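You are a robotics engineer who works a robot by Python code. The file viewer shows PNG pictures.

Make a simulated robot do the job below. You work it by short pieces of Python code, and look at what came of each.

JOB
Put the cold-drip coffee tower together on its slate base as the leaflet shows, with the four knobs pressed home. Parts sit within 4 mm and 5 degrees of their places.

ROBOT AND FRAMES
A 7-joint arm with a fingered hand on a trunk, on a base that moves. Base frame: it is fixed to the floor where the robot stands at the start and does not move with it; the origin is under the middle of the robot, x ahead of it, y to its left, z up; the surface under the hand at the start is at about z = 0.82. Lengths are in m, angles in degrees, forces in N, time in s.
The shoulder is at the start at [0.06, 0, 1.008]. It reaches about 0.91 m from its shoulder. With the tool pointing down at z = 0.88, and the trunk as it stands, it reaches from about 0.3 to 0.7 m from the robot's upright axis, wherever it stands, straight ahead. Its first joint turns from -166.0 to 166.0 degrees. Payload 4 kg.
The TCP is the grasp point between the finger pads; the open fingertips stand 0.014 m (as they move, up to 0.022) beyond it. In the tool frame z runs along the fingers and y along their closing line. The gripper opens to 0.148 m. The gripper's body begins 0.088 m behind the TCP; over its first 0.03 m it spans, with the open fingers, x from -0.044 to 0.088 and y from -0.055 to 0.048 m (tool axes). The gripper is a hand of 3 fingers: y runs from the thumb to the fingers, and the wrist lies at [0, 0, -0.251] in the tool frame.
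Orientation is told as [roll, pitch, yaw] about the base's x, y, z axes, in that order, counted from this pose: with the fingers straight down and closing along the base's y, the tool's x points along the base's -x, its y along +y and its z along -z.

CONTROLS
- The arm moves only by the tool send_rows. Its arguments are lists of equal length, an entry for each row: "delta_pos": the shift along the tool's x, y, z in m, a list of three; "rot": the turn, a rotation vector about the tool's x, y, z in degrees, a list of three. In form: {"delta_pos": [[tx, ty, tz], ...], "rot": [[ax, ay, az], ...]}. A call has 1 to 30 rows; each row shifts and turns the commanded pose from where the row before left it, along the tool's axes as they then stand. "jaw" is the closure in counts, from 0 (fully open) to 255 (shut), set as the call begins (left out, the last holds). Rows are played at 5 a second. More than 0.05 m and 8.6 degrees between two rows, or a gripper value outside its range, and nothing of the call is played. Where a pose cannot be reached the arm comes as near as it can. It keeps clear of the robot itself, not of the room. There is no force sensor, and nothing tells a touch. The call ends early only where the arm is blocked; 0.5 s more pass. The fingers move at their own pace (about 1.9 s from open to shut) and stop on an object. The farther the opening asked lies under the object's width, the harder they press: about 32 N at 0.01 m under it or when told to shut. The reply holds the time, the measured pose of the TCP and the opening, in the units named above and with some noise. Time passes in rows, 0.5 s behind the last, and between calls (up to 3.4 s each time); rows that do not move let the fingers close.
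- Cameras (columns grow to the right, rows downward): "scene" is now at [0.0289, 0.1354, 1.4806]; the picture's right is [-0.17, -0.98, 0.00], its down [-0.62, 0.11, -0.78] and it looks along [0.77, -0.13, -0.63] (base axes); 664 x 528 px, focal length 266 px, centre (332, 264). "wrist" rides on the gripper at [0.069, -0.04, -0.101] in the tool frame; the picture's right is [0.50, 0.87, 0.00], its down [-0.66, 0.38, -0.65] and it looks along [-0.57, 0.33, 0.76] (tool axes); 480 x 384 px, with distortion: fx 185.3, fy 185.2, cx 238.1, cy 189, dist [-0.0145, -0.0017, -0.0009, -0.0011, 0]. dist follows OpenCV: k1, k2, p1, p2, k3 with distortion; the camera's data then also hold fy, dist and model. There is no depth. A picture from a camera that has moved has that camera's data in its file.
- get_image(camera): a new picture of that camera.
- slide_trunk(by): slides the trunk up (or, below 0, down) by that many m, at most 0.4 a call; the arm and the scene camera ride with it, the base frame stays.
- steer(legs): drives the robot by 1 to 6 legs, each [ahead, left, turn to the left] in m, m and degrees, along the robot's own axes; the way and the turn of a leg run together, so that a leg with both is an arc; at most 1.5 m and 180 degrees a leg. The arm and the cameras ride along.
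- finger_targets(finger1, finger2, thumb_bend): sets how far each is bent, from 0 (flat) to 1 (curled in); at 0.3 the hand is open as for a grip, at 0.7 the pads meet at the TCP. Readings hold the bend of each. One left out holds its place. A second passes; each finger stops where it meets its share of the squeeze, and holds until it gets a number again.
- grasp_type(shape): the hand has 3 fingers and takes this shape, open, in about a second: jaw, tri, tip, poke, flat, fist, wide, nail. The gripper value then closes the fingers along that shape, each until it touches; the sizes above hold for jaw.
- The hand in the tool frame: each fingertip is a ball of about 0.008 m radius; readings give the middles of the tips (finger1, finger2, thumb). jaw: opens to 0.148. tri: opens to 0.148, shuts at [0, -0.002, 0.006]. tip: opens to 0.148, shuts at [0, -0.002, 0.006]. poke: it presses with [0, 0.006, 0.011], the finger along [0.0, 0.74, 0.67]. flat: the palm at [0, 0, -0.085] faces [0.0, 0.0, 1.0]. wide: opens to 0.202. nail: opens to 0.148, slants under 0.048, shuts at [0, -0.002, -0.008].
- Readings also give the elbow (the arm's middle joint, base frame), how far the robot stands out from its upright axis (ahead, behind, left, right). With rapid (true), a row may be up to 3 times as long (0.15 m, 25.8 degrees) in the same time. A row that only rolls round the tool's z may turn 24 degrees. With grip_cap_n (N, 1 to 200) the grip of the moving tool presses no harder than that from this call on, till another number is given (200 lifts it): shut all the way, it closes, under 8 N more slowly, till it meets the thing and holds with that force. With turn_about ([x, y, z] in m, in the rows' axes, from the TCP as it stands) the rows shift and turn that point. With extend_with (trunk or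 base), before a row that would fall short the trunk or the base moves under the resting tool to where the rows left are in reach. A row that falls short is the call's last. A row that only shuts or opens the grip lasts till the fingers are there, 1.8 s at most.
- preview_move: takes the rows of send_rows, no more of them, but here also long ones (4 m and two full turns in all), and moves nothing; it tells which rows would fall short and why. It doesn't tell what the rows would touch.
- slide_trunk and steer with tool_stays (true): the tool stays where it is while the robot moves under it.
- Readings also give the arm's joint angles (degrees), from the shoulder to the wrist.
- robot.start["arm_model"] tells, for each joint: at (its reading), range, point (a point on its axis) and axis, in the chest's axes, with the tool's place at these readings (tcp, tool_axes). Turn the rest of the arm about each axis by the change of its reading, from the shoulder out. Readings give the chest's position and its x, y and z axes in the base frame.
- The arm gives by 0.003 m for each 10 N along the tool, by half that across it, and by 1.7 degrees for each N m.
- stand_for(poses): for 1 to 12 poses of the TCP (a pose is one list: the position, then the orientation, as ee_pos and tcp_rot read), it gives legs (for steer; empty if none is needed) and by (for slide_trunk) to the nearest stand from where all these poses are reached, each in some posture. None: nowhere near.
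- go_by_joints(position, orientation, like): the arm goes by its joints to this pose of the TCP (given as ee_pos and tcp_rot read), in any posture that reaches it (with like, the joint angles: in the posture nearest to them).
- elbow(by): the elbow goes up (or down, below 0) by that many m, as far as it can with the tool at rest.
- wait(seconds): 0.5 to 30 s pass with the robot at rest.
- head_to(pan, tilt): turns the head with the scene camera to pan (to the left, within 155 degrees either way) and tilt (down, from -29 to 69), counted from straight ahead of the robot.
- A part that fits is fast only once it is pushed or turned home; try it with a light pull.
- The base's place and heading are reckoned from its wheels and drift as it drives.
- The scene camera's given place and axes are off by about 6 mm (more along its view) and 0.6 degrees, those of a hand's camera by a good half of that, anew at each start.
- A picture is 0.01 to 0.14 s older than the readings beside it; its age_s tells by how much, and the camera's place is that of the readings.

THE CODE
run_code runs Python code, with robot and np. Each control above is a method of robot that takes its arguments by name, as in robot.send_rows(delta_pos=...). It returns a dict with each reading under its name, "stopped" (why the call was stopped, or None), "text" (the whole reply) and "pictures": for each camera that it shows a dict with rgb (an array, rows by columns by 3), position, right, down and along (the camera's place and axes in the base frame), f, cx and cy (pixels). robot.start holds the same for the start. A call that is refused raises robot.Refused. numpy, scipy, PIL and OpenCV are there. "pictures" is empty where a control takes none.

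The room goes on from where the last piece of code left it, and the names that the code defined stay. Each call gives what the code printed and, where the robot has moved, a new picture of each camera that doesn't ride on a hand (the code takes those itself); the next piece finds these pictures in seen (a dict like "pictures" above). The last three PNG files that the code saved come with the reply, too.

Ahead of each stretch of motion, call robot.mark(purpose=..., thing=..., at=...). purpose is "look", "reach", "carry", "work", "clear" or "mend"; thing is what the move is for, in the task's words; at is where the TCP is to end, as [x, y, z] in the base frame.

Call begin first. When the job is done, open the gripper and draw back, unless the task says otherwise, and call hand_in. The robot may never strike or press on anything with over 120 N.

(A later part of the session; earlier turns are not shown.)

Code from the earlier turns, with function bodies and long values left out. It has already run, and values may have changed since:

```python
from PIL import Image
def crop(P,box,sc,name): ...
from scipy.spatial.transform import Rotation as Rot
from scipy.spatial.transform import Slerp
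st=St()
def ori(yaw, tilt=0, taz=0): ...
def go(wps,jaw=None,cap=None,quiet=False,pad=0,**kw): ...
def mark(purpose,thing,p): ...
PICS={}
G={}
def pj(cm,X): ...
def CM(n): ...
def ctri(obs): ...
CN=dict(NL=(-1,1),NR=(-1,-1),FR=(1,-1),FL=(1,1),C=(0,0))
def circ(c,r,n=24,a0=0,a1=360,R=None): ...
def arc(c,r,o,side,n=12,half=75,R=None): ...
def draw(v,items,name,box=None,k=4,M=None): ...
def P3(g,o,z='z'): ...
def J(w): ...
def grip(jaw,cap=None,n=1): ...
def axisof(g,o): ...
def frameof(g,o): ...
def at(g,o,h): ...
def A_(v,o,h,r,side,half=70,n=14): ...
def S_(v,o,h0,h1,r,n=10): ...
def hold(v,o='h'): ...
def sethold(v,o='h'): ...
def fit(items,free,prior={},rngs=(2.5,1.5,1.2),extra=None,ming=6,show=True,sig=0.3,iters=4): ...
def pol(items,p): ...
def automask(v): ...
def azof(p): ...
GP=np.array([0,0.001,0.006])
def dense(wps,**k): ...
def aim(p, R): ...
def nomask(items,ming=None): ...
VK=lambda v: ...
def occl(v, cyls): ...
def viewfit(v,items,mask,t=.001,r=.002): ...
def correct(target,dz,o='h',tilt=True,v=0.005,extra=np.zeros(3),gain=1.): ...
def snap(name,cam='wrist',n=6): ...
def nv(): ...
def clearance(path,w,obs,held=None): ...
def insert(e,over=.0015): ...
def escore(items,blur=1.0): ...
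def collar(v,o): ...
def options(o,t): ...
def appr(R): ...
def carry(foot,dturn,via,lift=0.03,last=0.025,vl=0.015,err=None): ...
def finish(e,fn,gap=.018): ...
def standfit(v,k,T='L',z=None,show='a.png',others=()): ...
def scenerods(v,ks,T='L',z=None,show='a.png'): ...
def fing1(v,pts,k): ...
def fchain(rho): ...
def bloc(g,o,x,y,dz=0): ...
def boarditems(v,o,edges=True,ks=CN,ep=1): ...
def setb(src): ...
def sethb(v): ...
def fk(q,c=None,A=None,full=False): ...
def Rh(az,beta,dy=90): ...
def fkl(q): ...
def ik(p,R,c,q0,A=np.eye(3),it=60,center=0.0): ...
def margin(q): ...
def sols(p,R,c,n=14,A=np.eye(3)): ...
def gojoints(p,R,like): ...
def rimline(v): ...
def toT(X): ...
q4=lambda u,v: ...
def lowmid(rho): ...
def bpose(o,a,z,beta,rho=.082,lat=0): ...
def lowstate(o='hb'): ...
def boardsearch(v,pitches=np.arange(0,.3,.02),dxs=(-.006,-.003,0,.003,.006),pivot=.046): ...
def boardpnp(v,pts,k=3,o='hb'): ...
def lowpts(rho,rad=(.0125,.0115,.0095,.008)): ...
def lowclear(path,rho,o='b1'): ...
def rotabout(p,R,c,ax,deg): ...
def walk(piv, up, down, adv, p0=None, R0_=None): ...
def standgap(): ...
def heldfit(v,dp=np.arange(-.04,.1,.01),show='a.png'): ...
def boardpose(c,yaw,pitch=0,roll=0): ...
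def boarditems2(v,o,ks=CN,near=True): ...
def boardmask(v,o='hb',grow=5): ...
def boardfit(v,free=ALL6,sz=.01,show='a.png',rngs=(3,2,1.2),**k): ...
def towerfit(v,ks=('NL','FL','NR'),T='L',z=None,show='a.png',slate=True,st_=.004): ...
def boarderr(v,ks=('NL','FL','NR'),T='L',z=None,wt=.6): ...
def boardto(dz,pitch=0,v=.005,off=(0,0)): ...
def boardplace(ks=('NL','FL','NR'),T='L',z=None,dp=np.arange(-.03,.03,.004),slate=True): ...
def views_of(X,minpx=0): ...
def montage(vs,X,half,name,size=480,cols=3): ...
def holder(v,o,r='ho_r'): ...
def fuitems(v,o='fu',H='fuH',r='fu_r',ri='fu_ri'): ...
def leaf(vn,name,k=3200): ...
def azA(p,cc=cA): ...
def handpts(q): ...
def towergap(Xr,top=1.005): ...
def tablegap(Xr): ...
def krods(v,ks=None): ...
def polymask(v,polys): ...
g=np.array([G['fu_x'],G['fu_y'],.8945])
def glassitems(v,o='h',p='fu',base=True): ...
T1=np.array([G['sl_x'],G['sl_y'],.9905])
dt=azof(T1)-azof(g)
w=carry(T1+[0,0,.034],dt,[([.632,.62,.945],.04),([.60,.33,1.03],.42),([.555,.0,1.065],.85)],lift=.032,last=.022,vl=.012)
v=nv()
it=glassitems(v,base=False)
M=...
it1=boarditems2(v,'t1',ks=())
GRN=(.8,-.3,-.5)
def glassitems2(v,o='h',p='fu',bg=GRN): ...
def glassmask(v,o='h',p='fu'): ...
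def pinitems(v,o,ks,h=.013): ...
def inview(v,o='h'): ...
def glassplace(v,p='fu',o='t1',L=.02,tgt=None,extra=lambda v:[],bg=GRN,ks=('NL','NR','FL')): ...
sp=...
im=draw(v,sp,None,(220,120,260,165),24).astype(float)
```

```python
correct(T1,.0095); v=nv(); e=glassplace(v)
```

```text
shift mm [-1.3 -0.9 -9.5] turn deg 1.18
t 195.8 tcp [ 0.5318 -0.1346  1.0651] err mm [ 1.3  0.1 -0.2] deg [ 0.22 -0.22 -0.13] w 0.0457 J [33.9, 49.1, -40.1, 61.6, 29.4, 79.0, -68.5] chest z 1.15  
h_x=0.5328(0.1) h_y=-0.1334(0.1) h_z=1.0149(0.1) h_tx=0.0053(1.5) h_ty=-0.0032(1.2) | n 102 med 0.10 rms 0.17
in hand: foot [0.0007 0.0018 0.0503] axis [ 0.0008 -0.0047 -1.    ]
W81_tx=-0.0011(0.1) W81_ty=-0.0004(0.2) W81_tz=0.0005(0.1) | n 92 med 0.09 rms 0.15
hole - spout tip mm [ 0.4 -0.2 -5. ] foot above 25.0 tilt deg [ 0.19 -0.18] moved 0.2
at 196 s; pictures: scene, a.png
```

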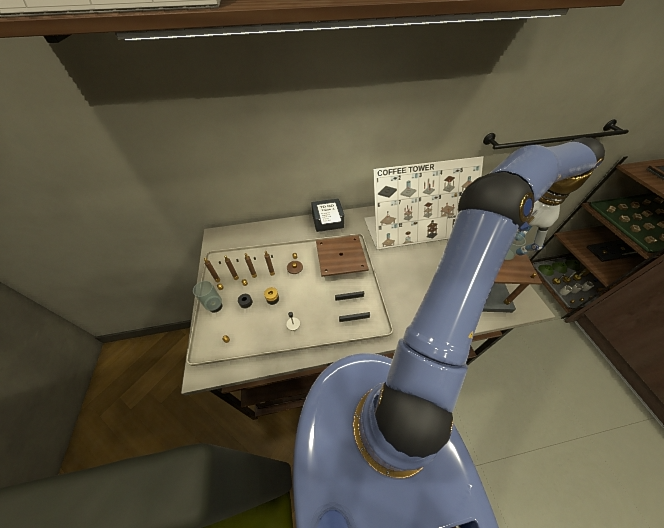

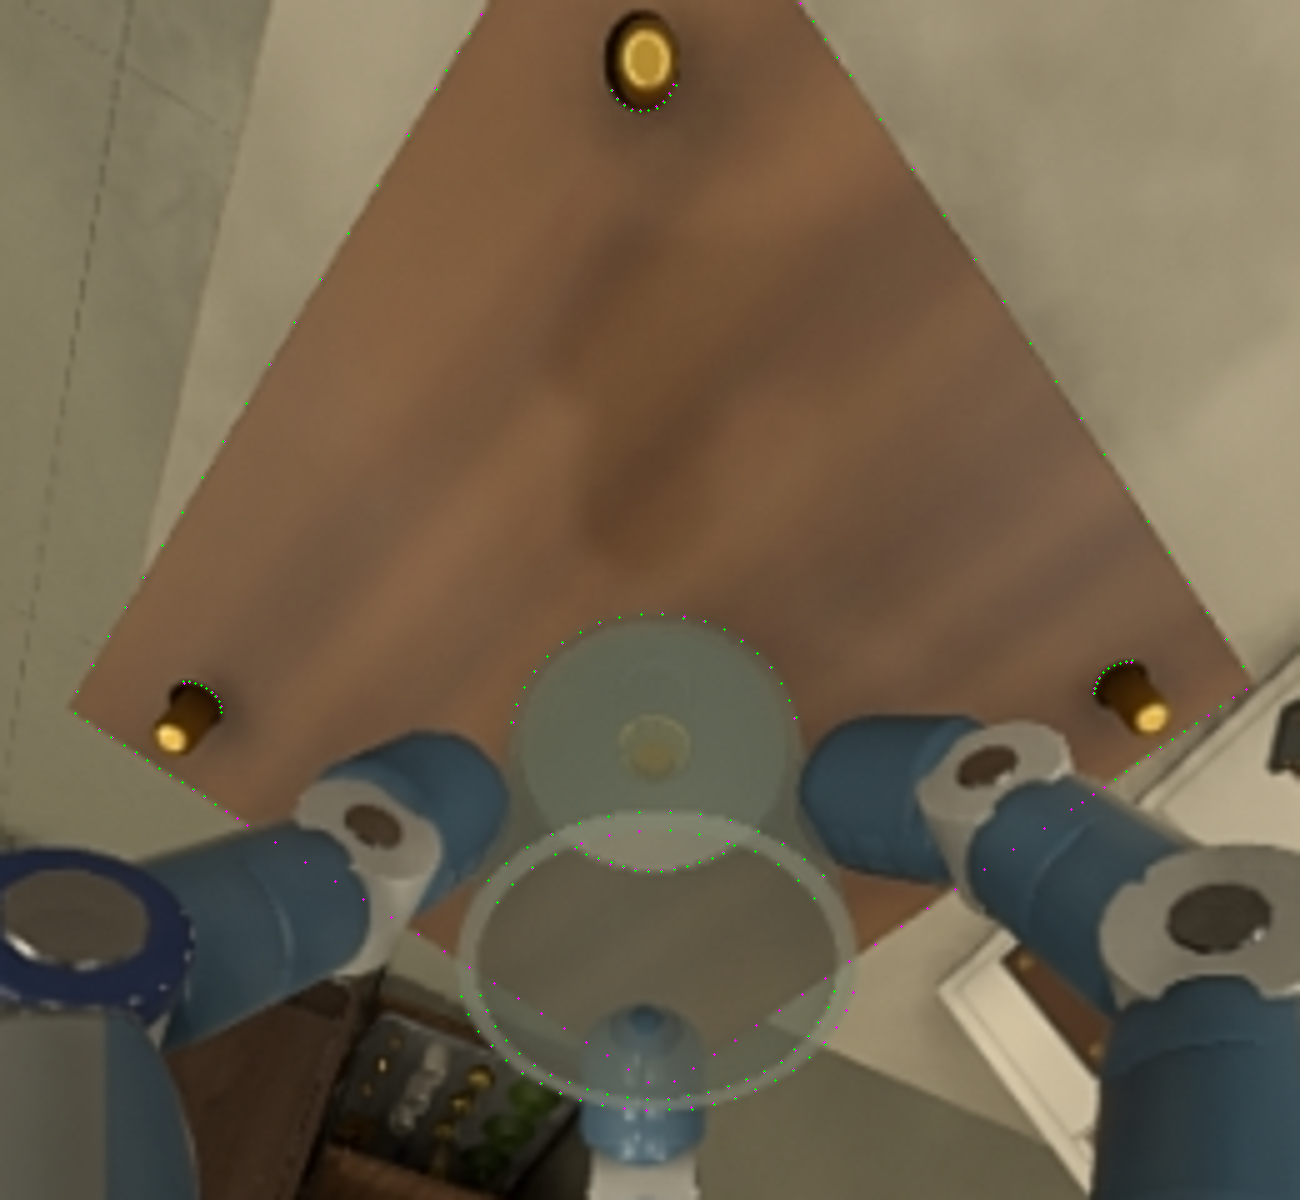

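```python
go([(st.p+[e[0]*.7,e[1]*.7,-.012],None,.004)],acc=1); v=nv(); e=glassplace(v)
assert st.moved<.0012 and G['h_z']-.9905<.0148, 'look first'
go([(st.p+[e[0]*.5,e[1]*.5,-(G['h_z']-.9905)-.001],None,.005)],acc=1); v=nv(); e=glassplace(v)
```

```text
t 197.0 tcp [ 0.5311 -0.1358  1.0528] err mm [ 0.3 -0.9 -0.5] deg [ 0.22 -0.22 -0.03] w 0.0457 J [34.0, 49.7, -39.7, 62.8, 29.6, 77.3, -68.9] chest z 1.15  
h_x=0.5321(0.1) h_y=-0.1354(0.1) h_z=1.0022(0.1) h_tx=0.0021(1.5) h_ty=-0.0036(1.2) | n 105 med 0.09 rms 0.19
in hand: foot [0.0007 0.002  0.0504] axis [-0.0005 -0.0069 -1.    ]
W82_tx=-0.0008(0.1) W82_ty=0.0005(0.2) W82_tz=0.0006(0.1) | n 85 med 0.11 rms 0.23
hole - spout tip mm [0.8 0.9 7.7] foot above 12.3 tilt deg [ 0.06 -0.24] moved 0.2
t 197.8 tcp [ 0.5316 -0.1356  1.0404] err mm [ 0.4 -1.1  0.3] deg [ 0.12 -0.22 -0.13] w 0.0458 J [33.8, 50.2, -39.3, 63.9, 29.8, 75.7, -69.0] chest z 1.1501  
h_x=0.5326(0.1) h_y=-0.1346(0.1) h_z=0.9915(0.1) h_tx=0.0027(1.5) h_ty=-0.0024(1.2) | n 107 med 0.13 rms 0.20
in hand: foot [0.001  0.0017 0.0496] axis [-0.0006 -0.006  -1.    ]
W83_tx=-0.0012(0.1) W83_ty=0.0009(0.1) W83_tz=0.0010(0.1) | n 85 med 0.08 rms 0.14
hole - spout tip mm [ 0.6 -0.3 18. ] foot above 2.0 tilt deg [ 0.06 -0.19] moved 0.8
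at 198 s; pictures: scene, a.png
```

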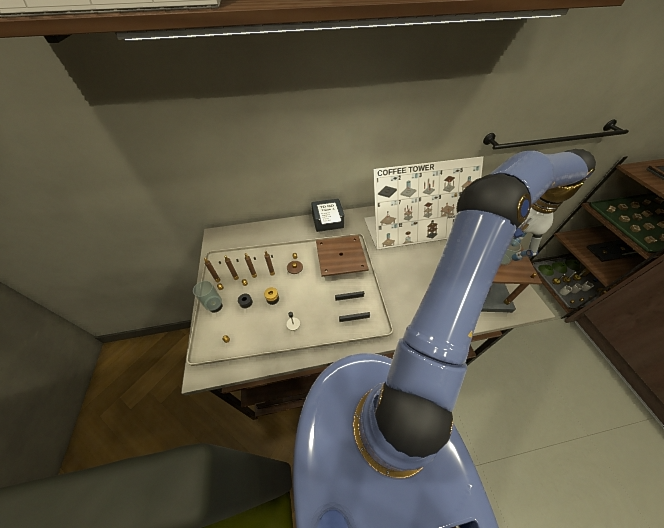

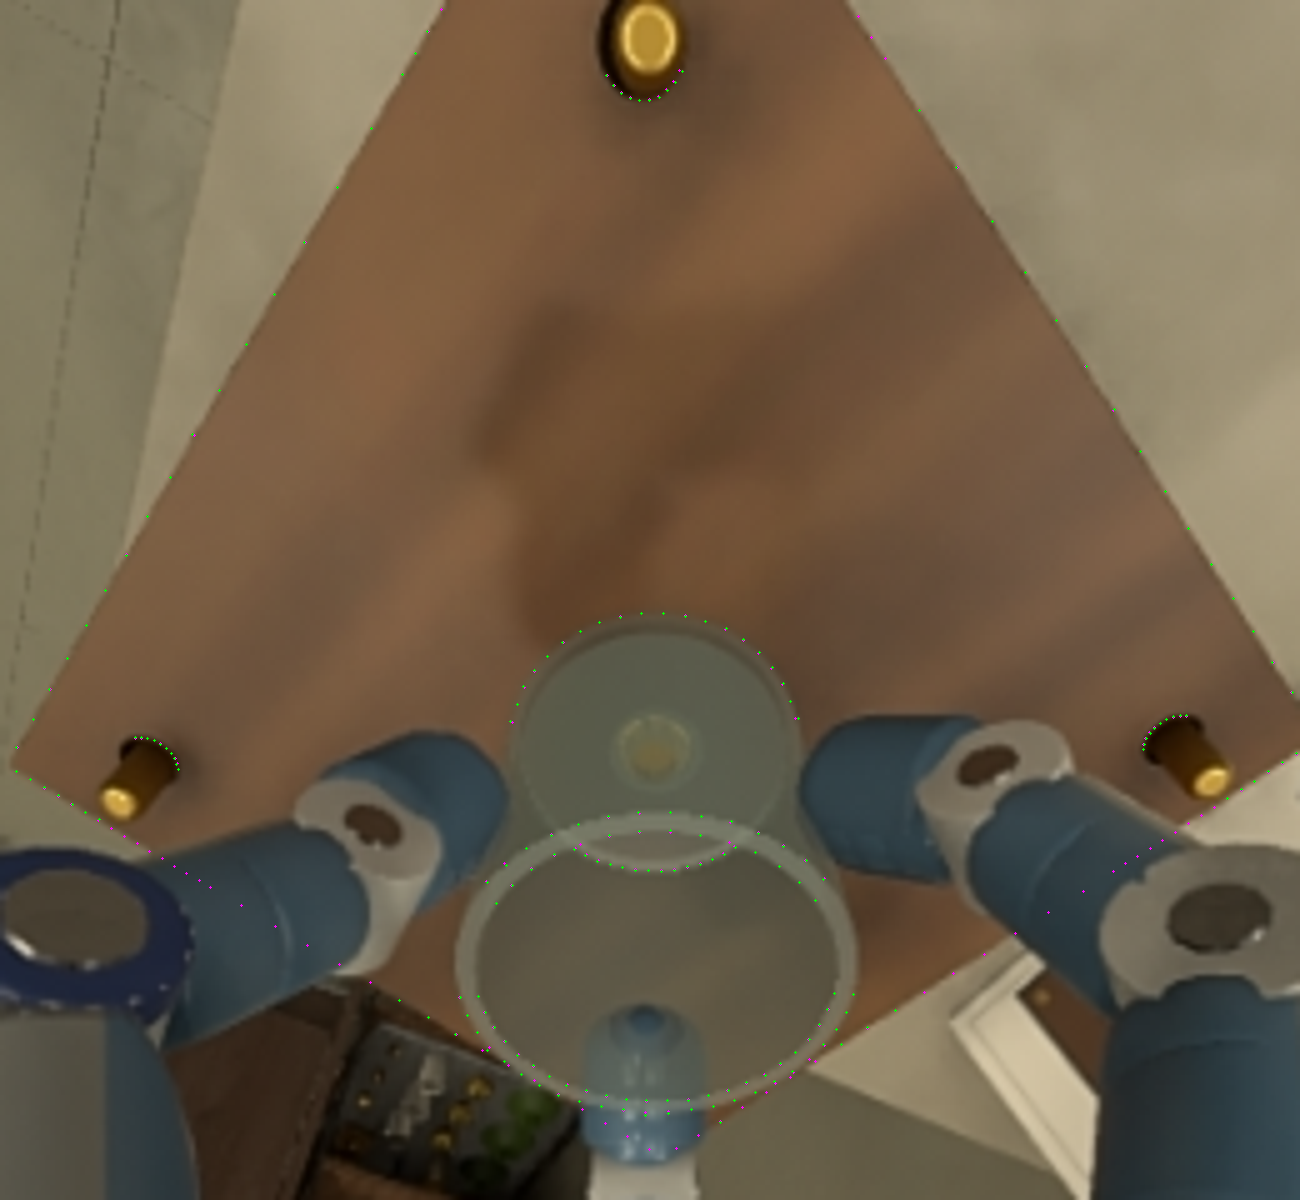

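```python
G.update(fuT_x=G['h_x'],fuT_y=G['h_y'],fuT_z=G['h_z'],fuT_tx=0.,fuT_ty=0.)
vs=views_of([.527,.511,.86]); print(vs[:12]); snap('S_a2','scene')
montage([x[0] for x in vs[:4]]+['S_a2','S_b2'],[.527,.511,.86],.055,'a.png',500)
```

```text
[('W6', 0.159, [355.0, 79.0], 60), ('W7', 0.159, [356.0, 78.0], 60), ('W5', 0.262, [303.0, 67.0], 72), ('W4', 0.383, [385.0, 79.0], 54), ('W0', 0.743, [295.0, 263.0], 26)]
at 198 s; pictures: a.png
```

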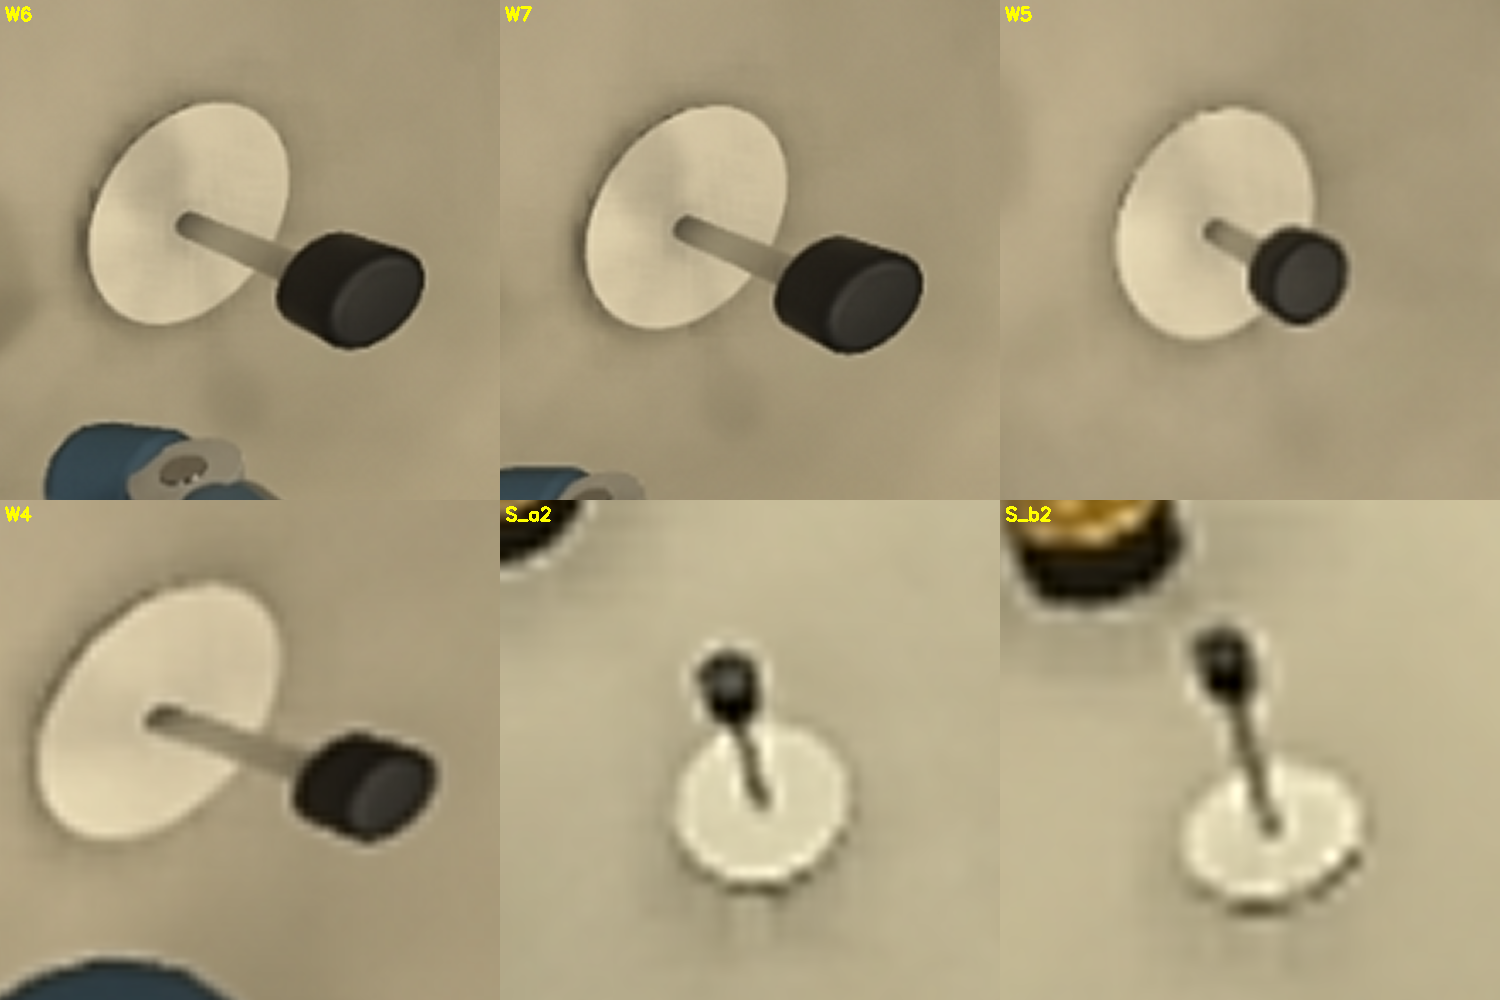

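```python
G.update(pl_tx=0.,pl_ty=0.,plk0=.056,plk1=.071,pl_kr=.007,pl_sr=.002)
def plitems(v,o='pl',disc=-1,stem=False):
    it=pol(A_(v,o,0,'pl_r','near',88,20)+A_(v,o,0,'pl_r','far',88,20),disc)
    it+=pol(A_(v,o,'plk1','pl_kr','far',70,12)+A_(v,o,'plk0','pl_kr','near',70,12)+S_(v,o,'plk0','plk1','pl_kr',6),1)
    if stem: it+=pol(S_(v,o,.004,.04,'pl_sr',8),1)
    return it
Xk=ctri([('W6',np.array([355,79])+(np.array([378,302])-250)*(.055*185/.159*1.15)/250),('W4',np.array([385,79])+(np.array([390,290])-250)*(.055*185/.383*1.15)/250),('S_a2',pj(CM('S_a2'),np.array([[.527,.511,.86]]))[0]+(np.array([228,178])-250)*(.055*266/np.linalg.norm(np.array([.527,.511,.86])-CM('S_a2')[0])*1.15)/250)]); print(Xk)
G['plk1']=Xk[0][2]-G['pl_z']; G['plk0']=G['plk1']-.015
vs=['W6','W5','W4','S_a2']; its=sum([plitems(v_) for v_ in vs],[])
M=fit(its,['pl_x','pl_y','pl_z','pl_r','plk0','plk1','pl_kr'],{},rngs=(4,2.5,1.5,1.2),ming=4)
ims=[Image.fromarray(draw(v_,its,None,M=M)).resize((600,600)) for v_ in vs]
Image.fromarray(np.vstack([np.hstack(ims[:2]),np.hstack(ims[2:])])).save('a.png')
```

```text
(array([0.5265, 0.5113, 0.8972]), [[-0.7, -0.1], [0.5, 0.4], [0.2, 0.2]])
pl_x=0.5270(0.0) pl_y=0.5111(0.1) pl_z=0.8297(0.2) pl_r=0.0218(0.0) plk0=0.0544(0.1) plk1=0.0678(0.1) pl_kr=0.0068(0.0) | n 298 med 0.10 rms 0.20
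at 198 s; pictures: a.png
```

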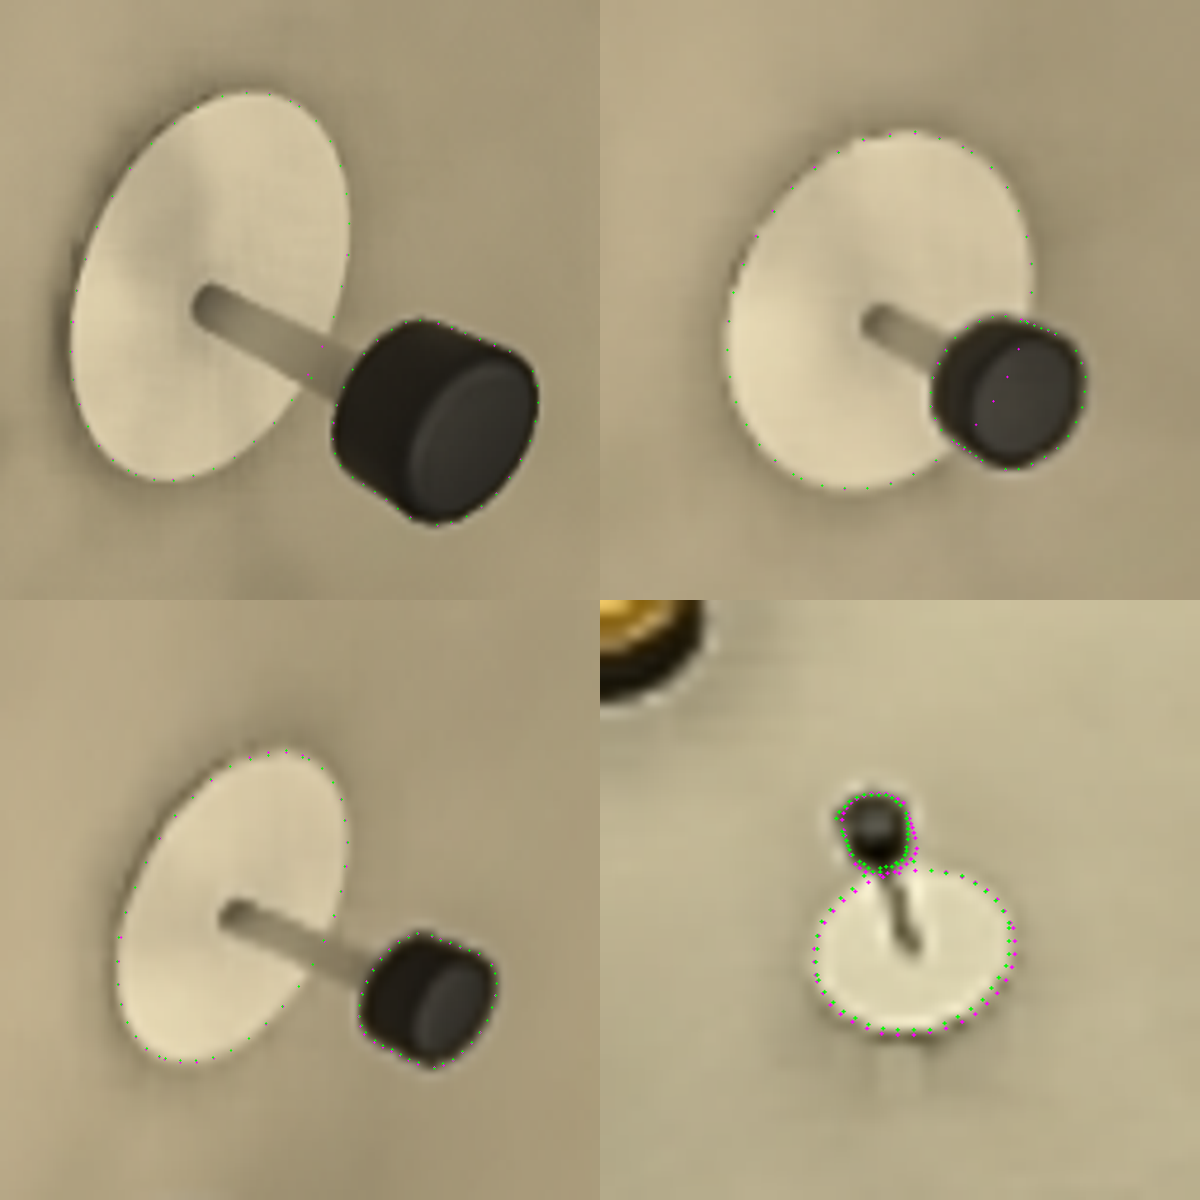

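```python
g=np.array([G['pl_x'],G['pl_y'],.8917]); Rg=ori(azof(g)-37); pg=g-Rg@GP
mark('clear','short glass',st.p+[0,0,.05]); grip(J(.066))
up=st.p+[0,0,.055]; p0=st.p.copy()
go([(up,None,.022)],acc=.5) if False else None
mark('reach','plunger',pg)
Rm=Slerp([0,1],Rot.from_matrix([st.R,Rg]))([.2,.6]).as_matrix()
w=[(up,None,.022),([.53,.0,1.10],Rm[0]),([.53,.30,1.03],Rm[1]),(pg+[0,0,.075],Rg),(pg+[0,0,.045],Rg,.02)]
print(clearance(dense(w[:2]),.066,[('glass',T1,.063,.026)]))
go(w,blend=.03)
v=nv(); snap(v); G.update({'t_'+k:G['pl_'+k] for k in('x','y','z','tx','ty')})
it=plitems(v,'t'); M=fit(it,['t_x','t_y','t_z'],{'t_z':(G['pl_z'],.001)},rngs=(4,2,1.2),ming=4); draw(v,it,'a.png',(140,50,340,230),5,M)
snap('S_a3','scene'); crop(PICS['S_a3'],(440,215,550,325),9,'b.png')
```

```text
t 199.0 tcp [ 0.5317 -0.1349  1.0387] err mm [ 0.5 -0.4 -1.4] deg [ 0.22 -0.22 -0.13] w 0.0662 J [33.7, 50.3, -39.3, 64.2, 29.8, 75.4, -69.1] chest z 1.15  
  tips [[0.036, 0.0213, 0.0057], [-0.0348, 0.0202, 0.0062], [-0.0003, -0.0415, 0.0064]] centre [ 0.0009 -0.0003  0.0061] rho 0.0412 [0.52, 0.52, 0.52]
{'glass': 3}
t 203.8 tcp [0.5288 0.5096 0.9458] err mm [ 2.  -0.6  3.1] deg [ 0.28 -0.15 -0.36] w 0.0664 J [-37.1, 25.0, -11.9, 120.3, 9.0, 35.4, -61.1] chest z 1.1499  
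t_x=0.5282(0.2) t_y=0.5120(0.1) t_z=0.8288(0.4) | n 74 med 0.10 rms 0.16
at 204 s; pictures: scene, a.png, b.png
```

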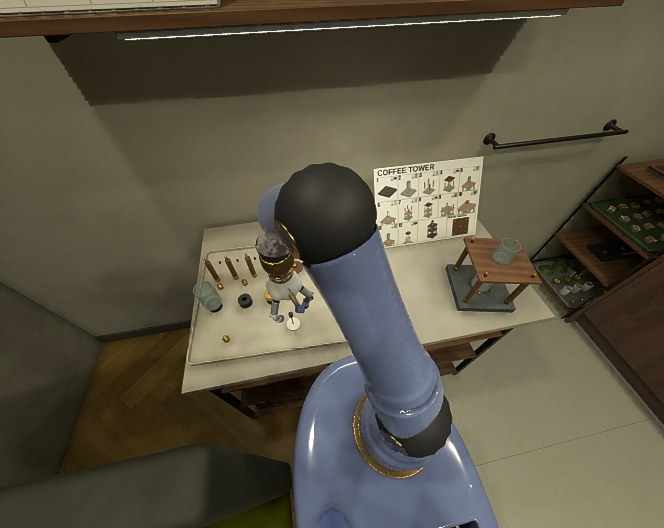

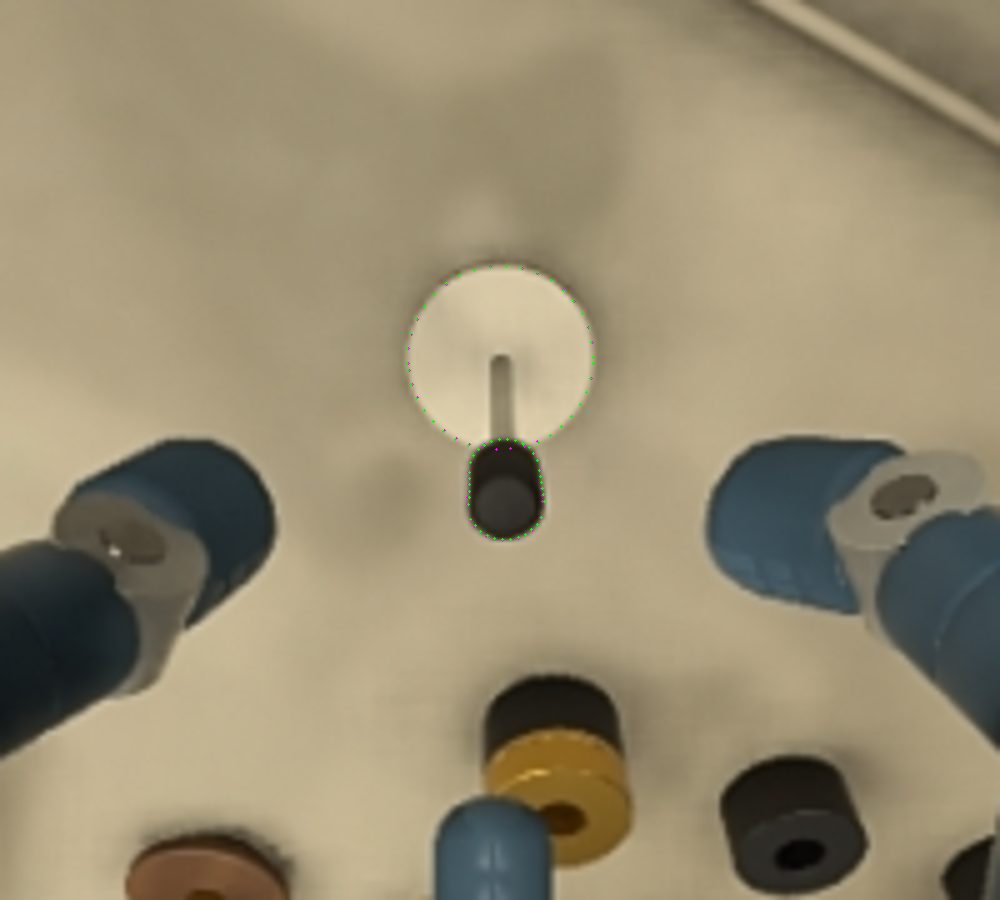

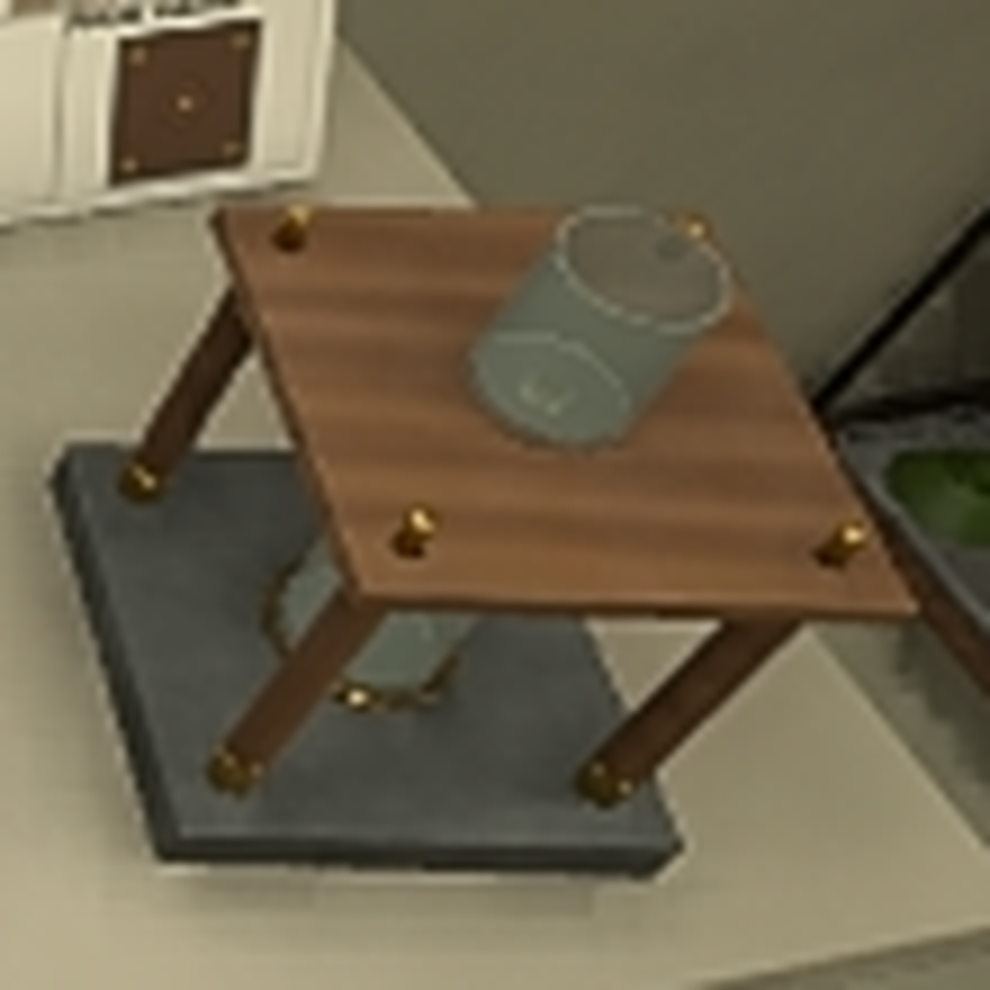

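```python
g=np.array([G['t_x'],G['t_y'],G['t_z']+.0622]); pg=g-Rg@GP; pc,Rc_=aim(pg,Rg)
go([(pc,Rc_,.016)],jaw=J(.030))
v=nv(); snap(v); it=plitems(v,'t'); M=fit(it,['t_x','t_y','t_z'],{'t_z':(G['t_z'],.001)},rngs=(4,2,1.2),ming=4)
e=np.array([G['t_x'],G['t_y'],G['t_z']+.0622])-(st.mp+st.mR@GP); print('knob - grip mm',e*1e3)
if np.linalg.norm(e[:2])>.002 or abs(e[2])>.002: go([(st.p+e,None,.003)],acc=1)
grip(255,8)
v=nv(); snap(v); G.update({'h_'+k:G['t_'+k] for k in('x','y','z','tx','ty')})
it=nomask(plitems(v,'h')[:2],4)+plitems(v,'h')[2:]; M=fit(it,['h_x','h_y','h_z','h_tx','h_ty'],{'h_z':(G['t_z'],.001),'h_tx':(0,.05),'h_ty':(0,.05)},rngs=(4,2,1.2),ming=4); hold(v); draw(v,it,'a.png',(180,90,300,230),8,M)
```

```text
t 205.3 tcp [0.5262 0.5131 0.8965] err mm [-0.3  1.4  2.9] deg [ 0.38 -0.13  0.05] w 0.0283 J [-35.2, 32.0, -9.1, 120.9, 10.9, 27.7, -62.7] chest z 1.1499  
t_x=0.5275(0.2) t_y=0.5117(0.1) t_z=0.8302(0.3) | n 60 med 0.07 rms 0.10
knob - grip mm [ 1.1292 -2.2387  2.2491]
t 206.3 tcp [0.5278 0.5106 0.8967] err mm [0.2 1.2 0.9] deg [ 0.38 -0.13  0.05] w 0.0303 J [-34.8, 31.7, -9.1, 121.1, 10.8, 27.8, -63.0] chest z 1.1499  
t 207.8 tcp [0.5278 0.5106 0.8966] err mm [0.2 1.2 0.8] deg [ 0.38 -0.13  0.05] w 0.01 J [-34.9, 31.7, -9.1, 121.1, 10.8, 27.8, -63.0] chest z 1.1499  
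  tips [[0.0116, 0.0061, 0.0062], [-0.0101, 0.0055, 0.0056], [0.0001, -0.0123, 0.0049]] centre [ 0.0009 -0.      0.0056] rho 0.0123 [0.67, 0.68, 0.67]
h_x=0.5262(0.2) h_y=0.5099(0.1) h_z=0.8301(0.5) h_tx=-0.0054(12.1) h_ty=0.0071(12.6) | n 39 med 0.05 rms 0.18
in hand: foot [ 0.0008 -0.0002  0.0666] axis [ 0.0064  0.0105 -0.9999]
at 208 s; pictures: scene, a.png
```

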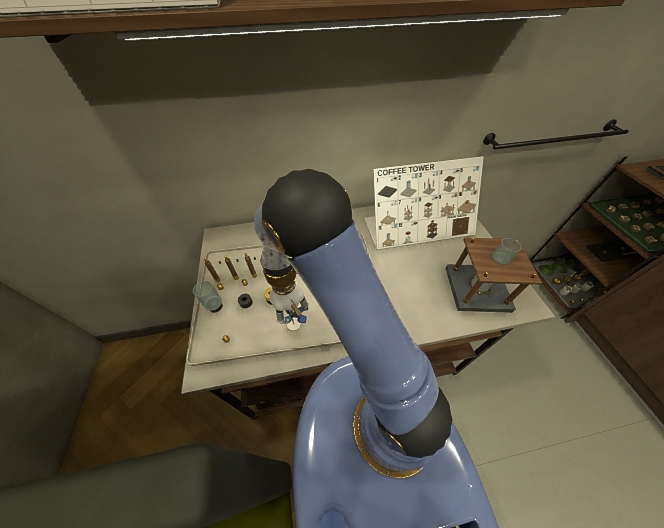

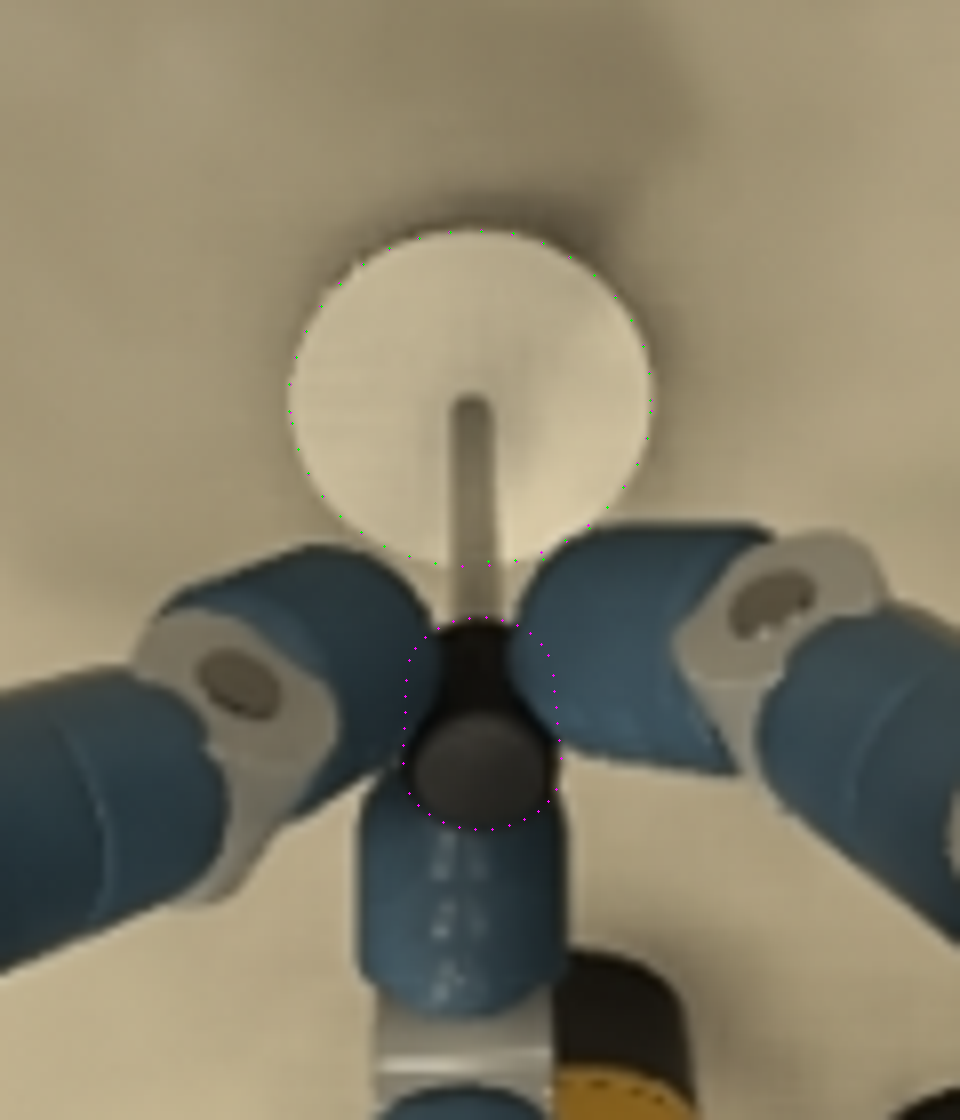

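```python
TF=P3(G,'fuT'); dt=azof(T1)-azof(g)
w=carry(np.r_[TF[:2],1.066],dt,[([.53,.46,.93],.08),([.535,.22,1.05],.5),([.535,-.02,1.09],.88)],lift=.025,last=.016,vl=.014)
mark('carry','plunger',w[-1][0]-[0,0,.066])
go(w,blend=.05)
def plplace(v,rng=(4,2,1.2)):
    if v not in PICS: snap(v)
    for key in VK(v): G.pop(key,None)
    hp0=st.hp.copy(); sethold(v); automask(v); P=PICS[v]; c=P['tcp']+P['tR']@st.tc_
    it=nomask(plitems(v,'h')[:2],4)+nomask(pol(S_(v,'h',.004,.035,'pl_sr',8),1),3)
    ex=lambda g:list((at(g,'h',st.hL)-c)/.0004)
    M=fit(it,['h_x','h_y','h_z','h_tx','h_ty'],{'h_tx':(G['h_tx'],.05),'h_ty':(G['h_ty'],.05)},rngs=rng,ming=4,extra=ex); hold(v); st.moved=np.linalg.norm(st.hp-hp0)
    m=occl(v,[(P3(G,'h'),at(G,'h',.001),.024),(P3(G,'fuT'),at(G,'fuT','fuH'),.028)])
    it1=boarditems2(v,'t1',ks=())+pinitems(v,'t1',('NL','NR','FL')); M1=viewfit(v,it1,m,.002,.003); inview(v)
    it2=nomask(pol(A_(v,'fuT','fuH','fu_r','near',70,20),-1)+pol(A_(v,'fuT',0,'fu_rd','near',60,20),GRN),2)
    draw(v,it1+it+it2,'a.png',(140,40,340,230),6,M+M1)
    e=P3(G,'fuT')-P3(G,'h'); print('glass - disc mm',np.round(e*1e3,1),'disc top z %.4f'%G['h_z'],'tilt deg',np.degrees([G['h_tx'],G['h_ty']]).round(2),'moved %.1f'%(st.moved*1e3)); return e
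st.hL=.061; st.tc_=st.hp+st.ha*st.hL
v=nv(); e=plplace(v)
```

```text
max wrist dist 0.628
t 212.8 tcp [ 0.5317 -0.1341  1.1329] err mm [ 0.2 -0.2  0.3] deg [ 0.33 -0.2   0.29] w 0.01 J [36.2, 47.1, -41.4, 52.3, 30.1, 89.2, -67.5] chest z 1.1482  
h_x=0.5313(0.1) h_y=-0.1328(0.1) h_z=1.0671(0.3) h_tx=0.0036(4.7) h_ty=-0.0065(5.7) | n 55 med 0.18 rms 0.22
in hand: foot [ 0.0016 -0.001   0.066 ] axis [ 0.005   0.019  -0.9998]
W87_tx=-0.0009(0.3) W87_ty=0.0008(0.3) W87_tz=0.0005(0.1) | n 121 med 0.06 rms 0.12
glass - disc mm [  1.2  -1.6 -75.2] disc top z 1.0677 tilt deg [ 0.18 -0.36] moved 1.3
at 213 s; pictures: scene, a.png
```

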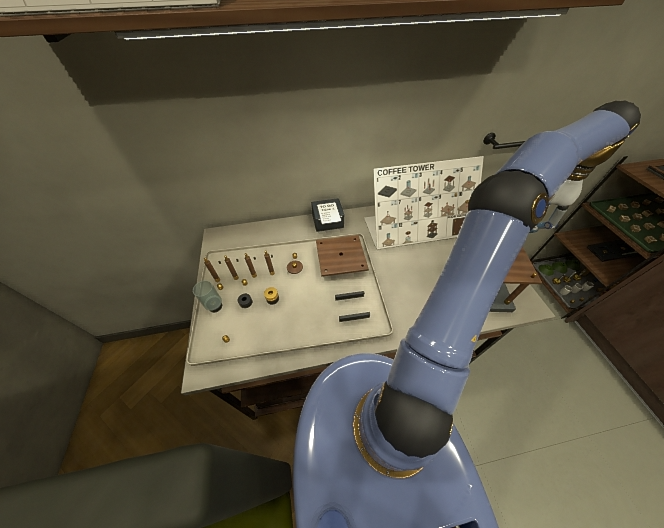

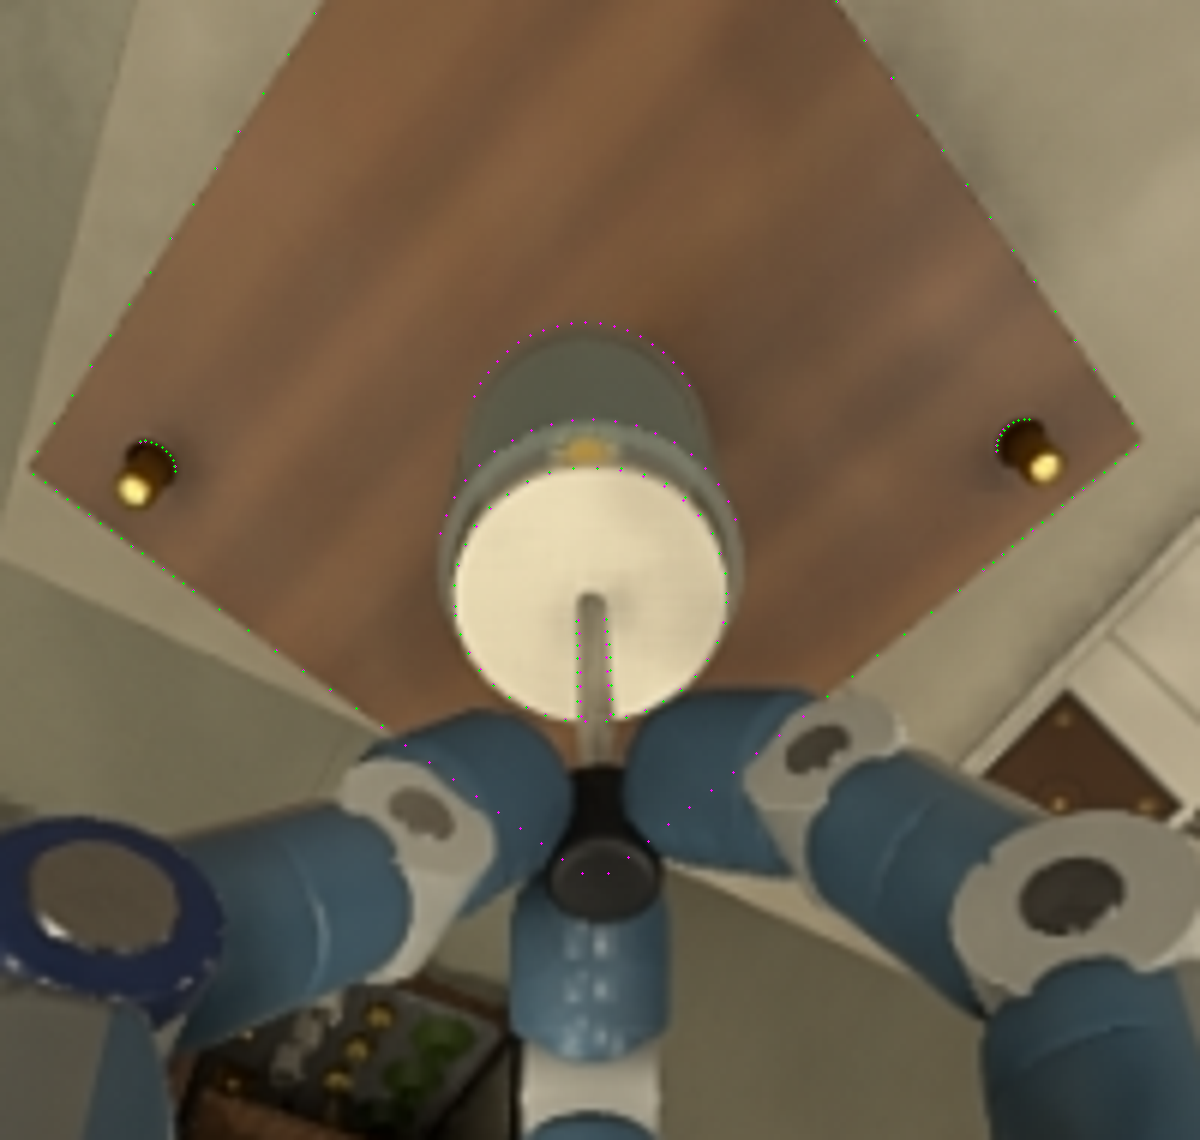

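```python
def refitglass(v,o='fuT'):
    it2=nomask(pol(A_(v,o,'fuH','fu_r','near',80,20),GRN)+pol(A_(v,o,0,'fu_rd','near',60,20),GRN),2)
    fit(it2,[o+'_x',o+'_y',o+'_z'],{o+'_x':(G[o+'_x'],.001),o+'_y':(G[o+'_y'],.001),o+'_z':(G[o+'_z'],.0007)},rngs=(1.5,1.2),ming=2)
print(P3(G,'fuT')); refitglass(v)
correct(P3(G,'fuT'),.0075,tilt=False); v=nv(); e=plplace(v,(2,1.2))
```

```text
[ 0.5315 -0.1337  0.9925]
fuT_x=0.5318(0.1) fuT_y=-0.1337(0.1) fuT_z=0.9927(0.6) | n 28 med 0.15 rms 0.30
shift mm [ 1.4 -1.6 -7.5] turn deg 0.00
t 213.6 tcp [ 0.5308 -0.1362  1.1244] err mm [-2.  -0.6 -0.7] deg [ 0.33 -0.2   0.29] w 0.0099 J [36.2, 47.6, -41.1, 52.9, 30.2, 88.1, -67.7] chest z 1.1482  
h_x=0.5313(0.1) h_y=-0.1340(0.1) h_z=1.0582(0.3) h_tx=0.0074(4.7) h_ty=-0.0028(5.7) | n 55 med 0.22 rms 0.22
in hand: foot [ 0.0014 -0.0011  0.066 ] axis [ 0.0089  0.0222 -0.9997]
W88_tx=-0.0001(0.3) W88_ty=-0.0001(0.3) W88_tz=0.0006(0.1) | n 118 med 0.08 rms 0.14
glass - disc mm [  0.5   0.5 -66.1] disc top z 1.0588 tilt deg [ 0.33 -0.14] moved 0.2
at 214 s; pictures: scene, a.png
```

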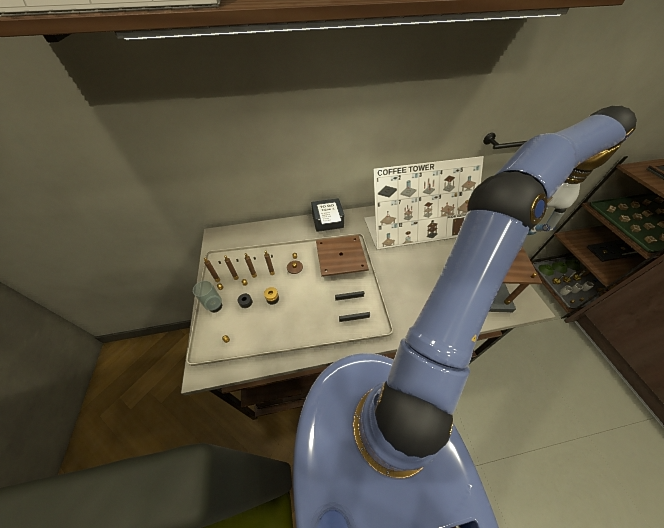

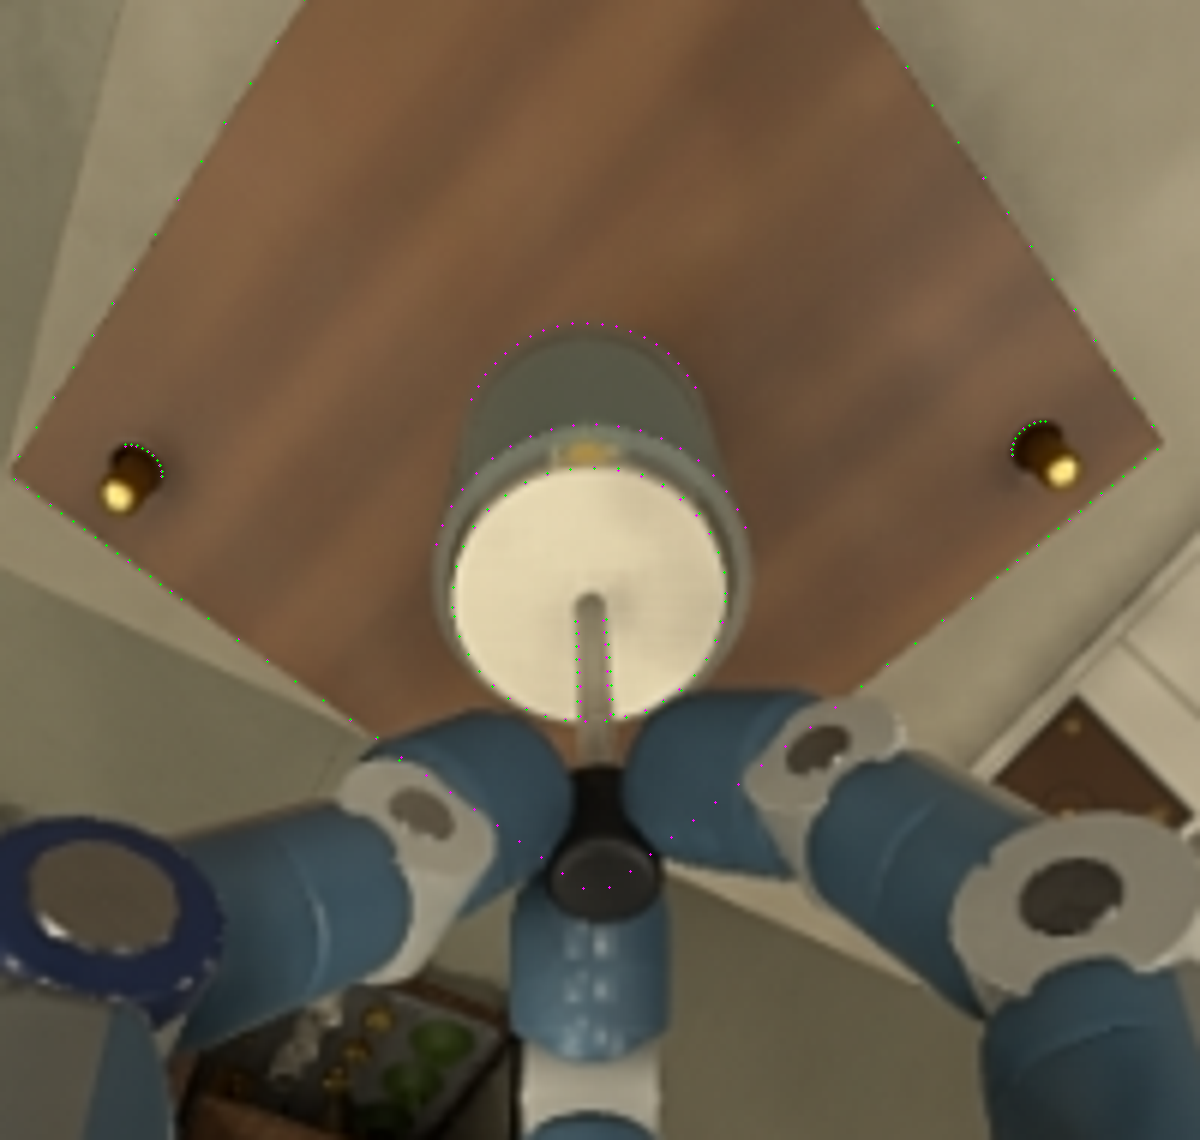

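```python
d=np.r_[e[:2]*.8,0]
go([(st.p+d+[0,0,-.012],None,.004)],acc=1); v=nv(); e=plplace(v,(2,1.2))
assert st.moved<.0015 and G['h_z']<1.049,'look first'
d=np.r_[e[:2]*.7,0]; dz=G['h_z']-1.0005
go([(st.p+d+[0,0,-dz+.008],None,.010),(st.p+d+[0,0,-dz],None,.004)],acc=.6,blend=.002); v=nv(); e=plplace(v,(2,1.2))
```

```text
t 214.9 tcp [ 0.5342 -0.1356  1.1131] err mm [ 0.9 -0.5  0. ] deg [ 0.43 -0.2   0.29] w 0.0099 J [34.6, 48.3, -43.4, 55.1, 32.0, 86.6, -68.8] chest z 1.1486  
h_x=0.5337(0.1) h_y=-0.1345(0.1) h_z=1.0465(0.3) h_tx=0.0088(4.6) h_ty=-0.0094(5.6) | n 55 med 0.14 rms 0.26
in hand: foot [ 0.0009 -0.001   0.0663] axis [ 0.0025  0.0238 -0.9997]
W89_tx=-0.0010(0.2) W89_ty=0.0011(0.3) W89_tz=0.0005(0.1) | n 115 med 0.08 rms 0.14
glass - disc mm [ -1.1  -0.3 -54.2] disc top z 1.0469 tilt deg [ 0.42 -0.54] moved 0.6
t 216.5 tcp [ 0.5333 -0.134   1.0672] err mm [0.8 1.3 0.5] deg [ 0.34 -0.3   0.39] w 0.0104 J [33.4, 49.3, -42.1, 61.9, 32.3, 79.3, -70.4] chest z 1.1497  
h_x=0.5342(0.1) h_y=-0.1337(0.1) h_z=1.0005(0.3) h_tx=-0.0062(4.7) h_ty=0.0104(5.7) | n 55 med 0.13 rms 0.27
in hand: foot [ 0.0001 -0.0001  0.0665] axis [ 0.0212  0.0105 -0.9997]
W90_tx=-0.0016(0.1) W90_ty=0.0007(0.2) W90_tz=0.0003(0.1) | n 100 med 0.07 rms 0.17
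glass - disc mm [-1.  -0.7 -8.1] disc top z 1.0008 tilt deg [-0.44  0.58] moved 1.2
at 217 s; pictures: scene, a.png
```

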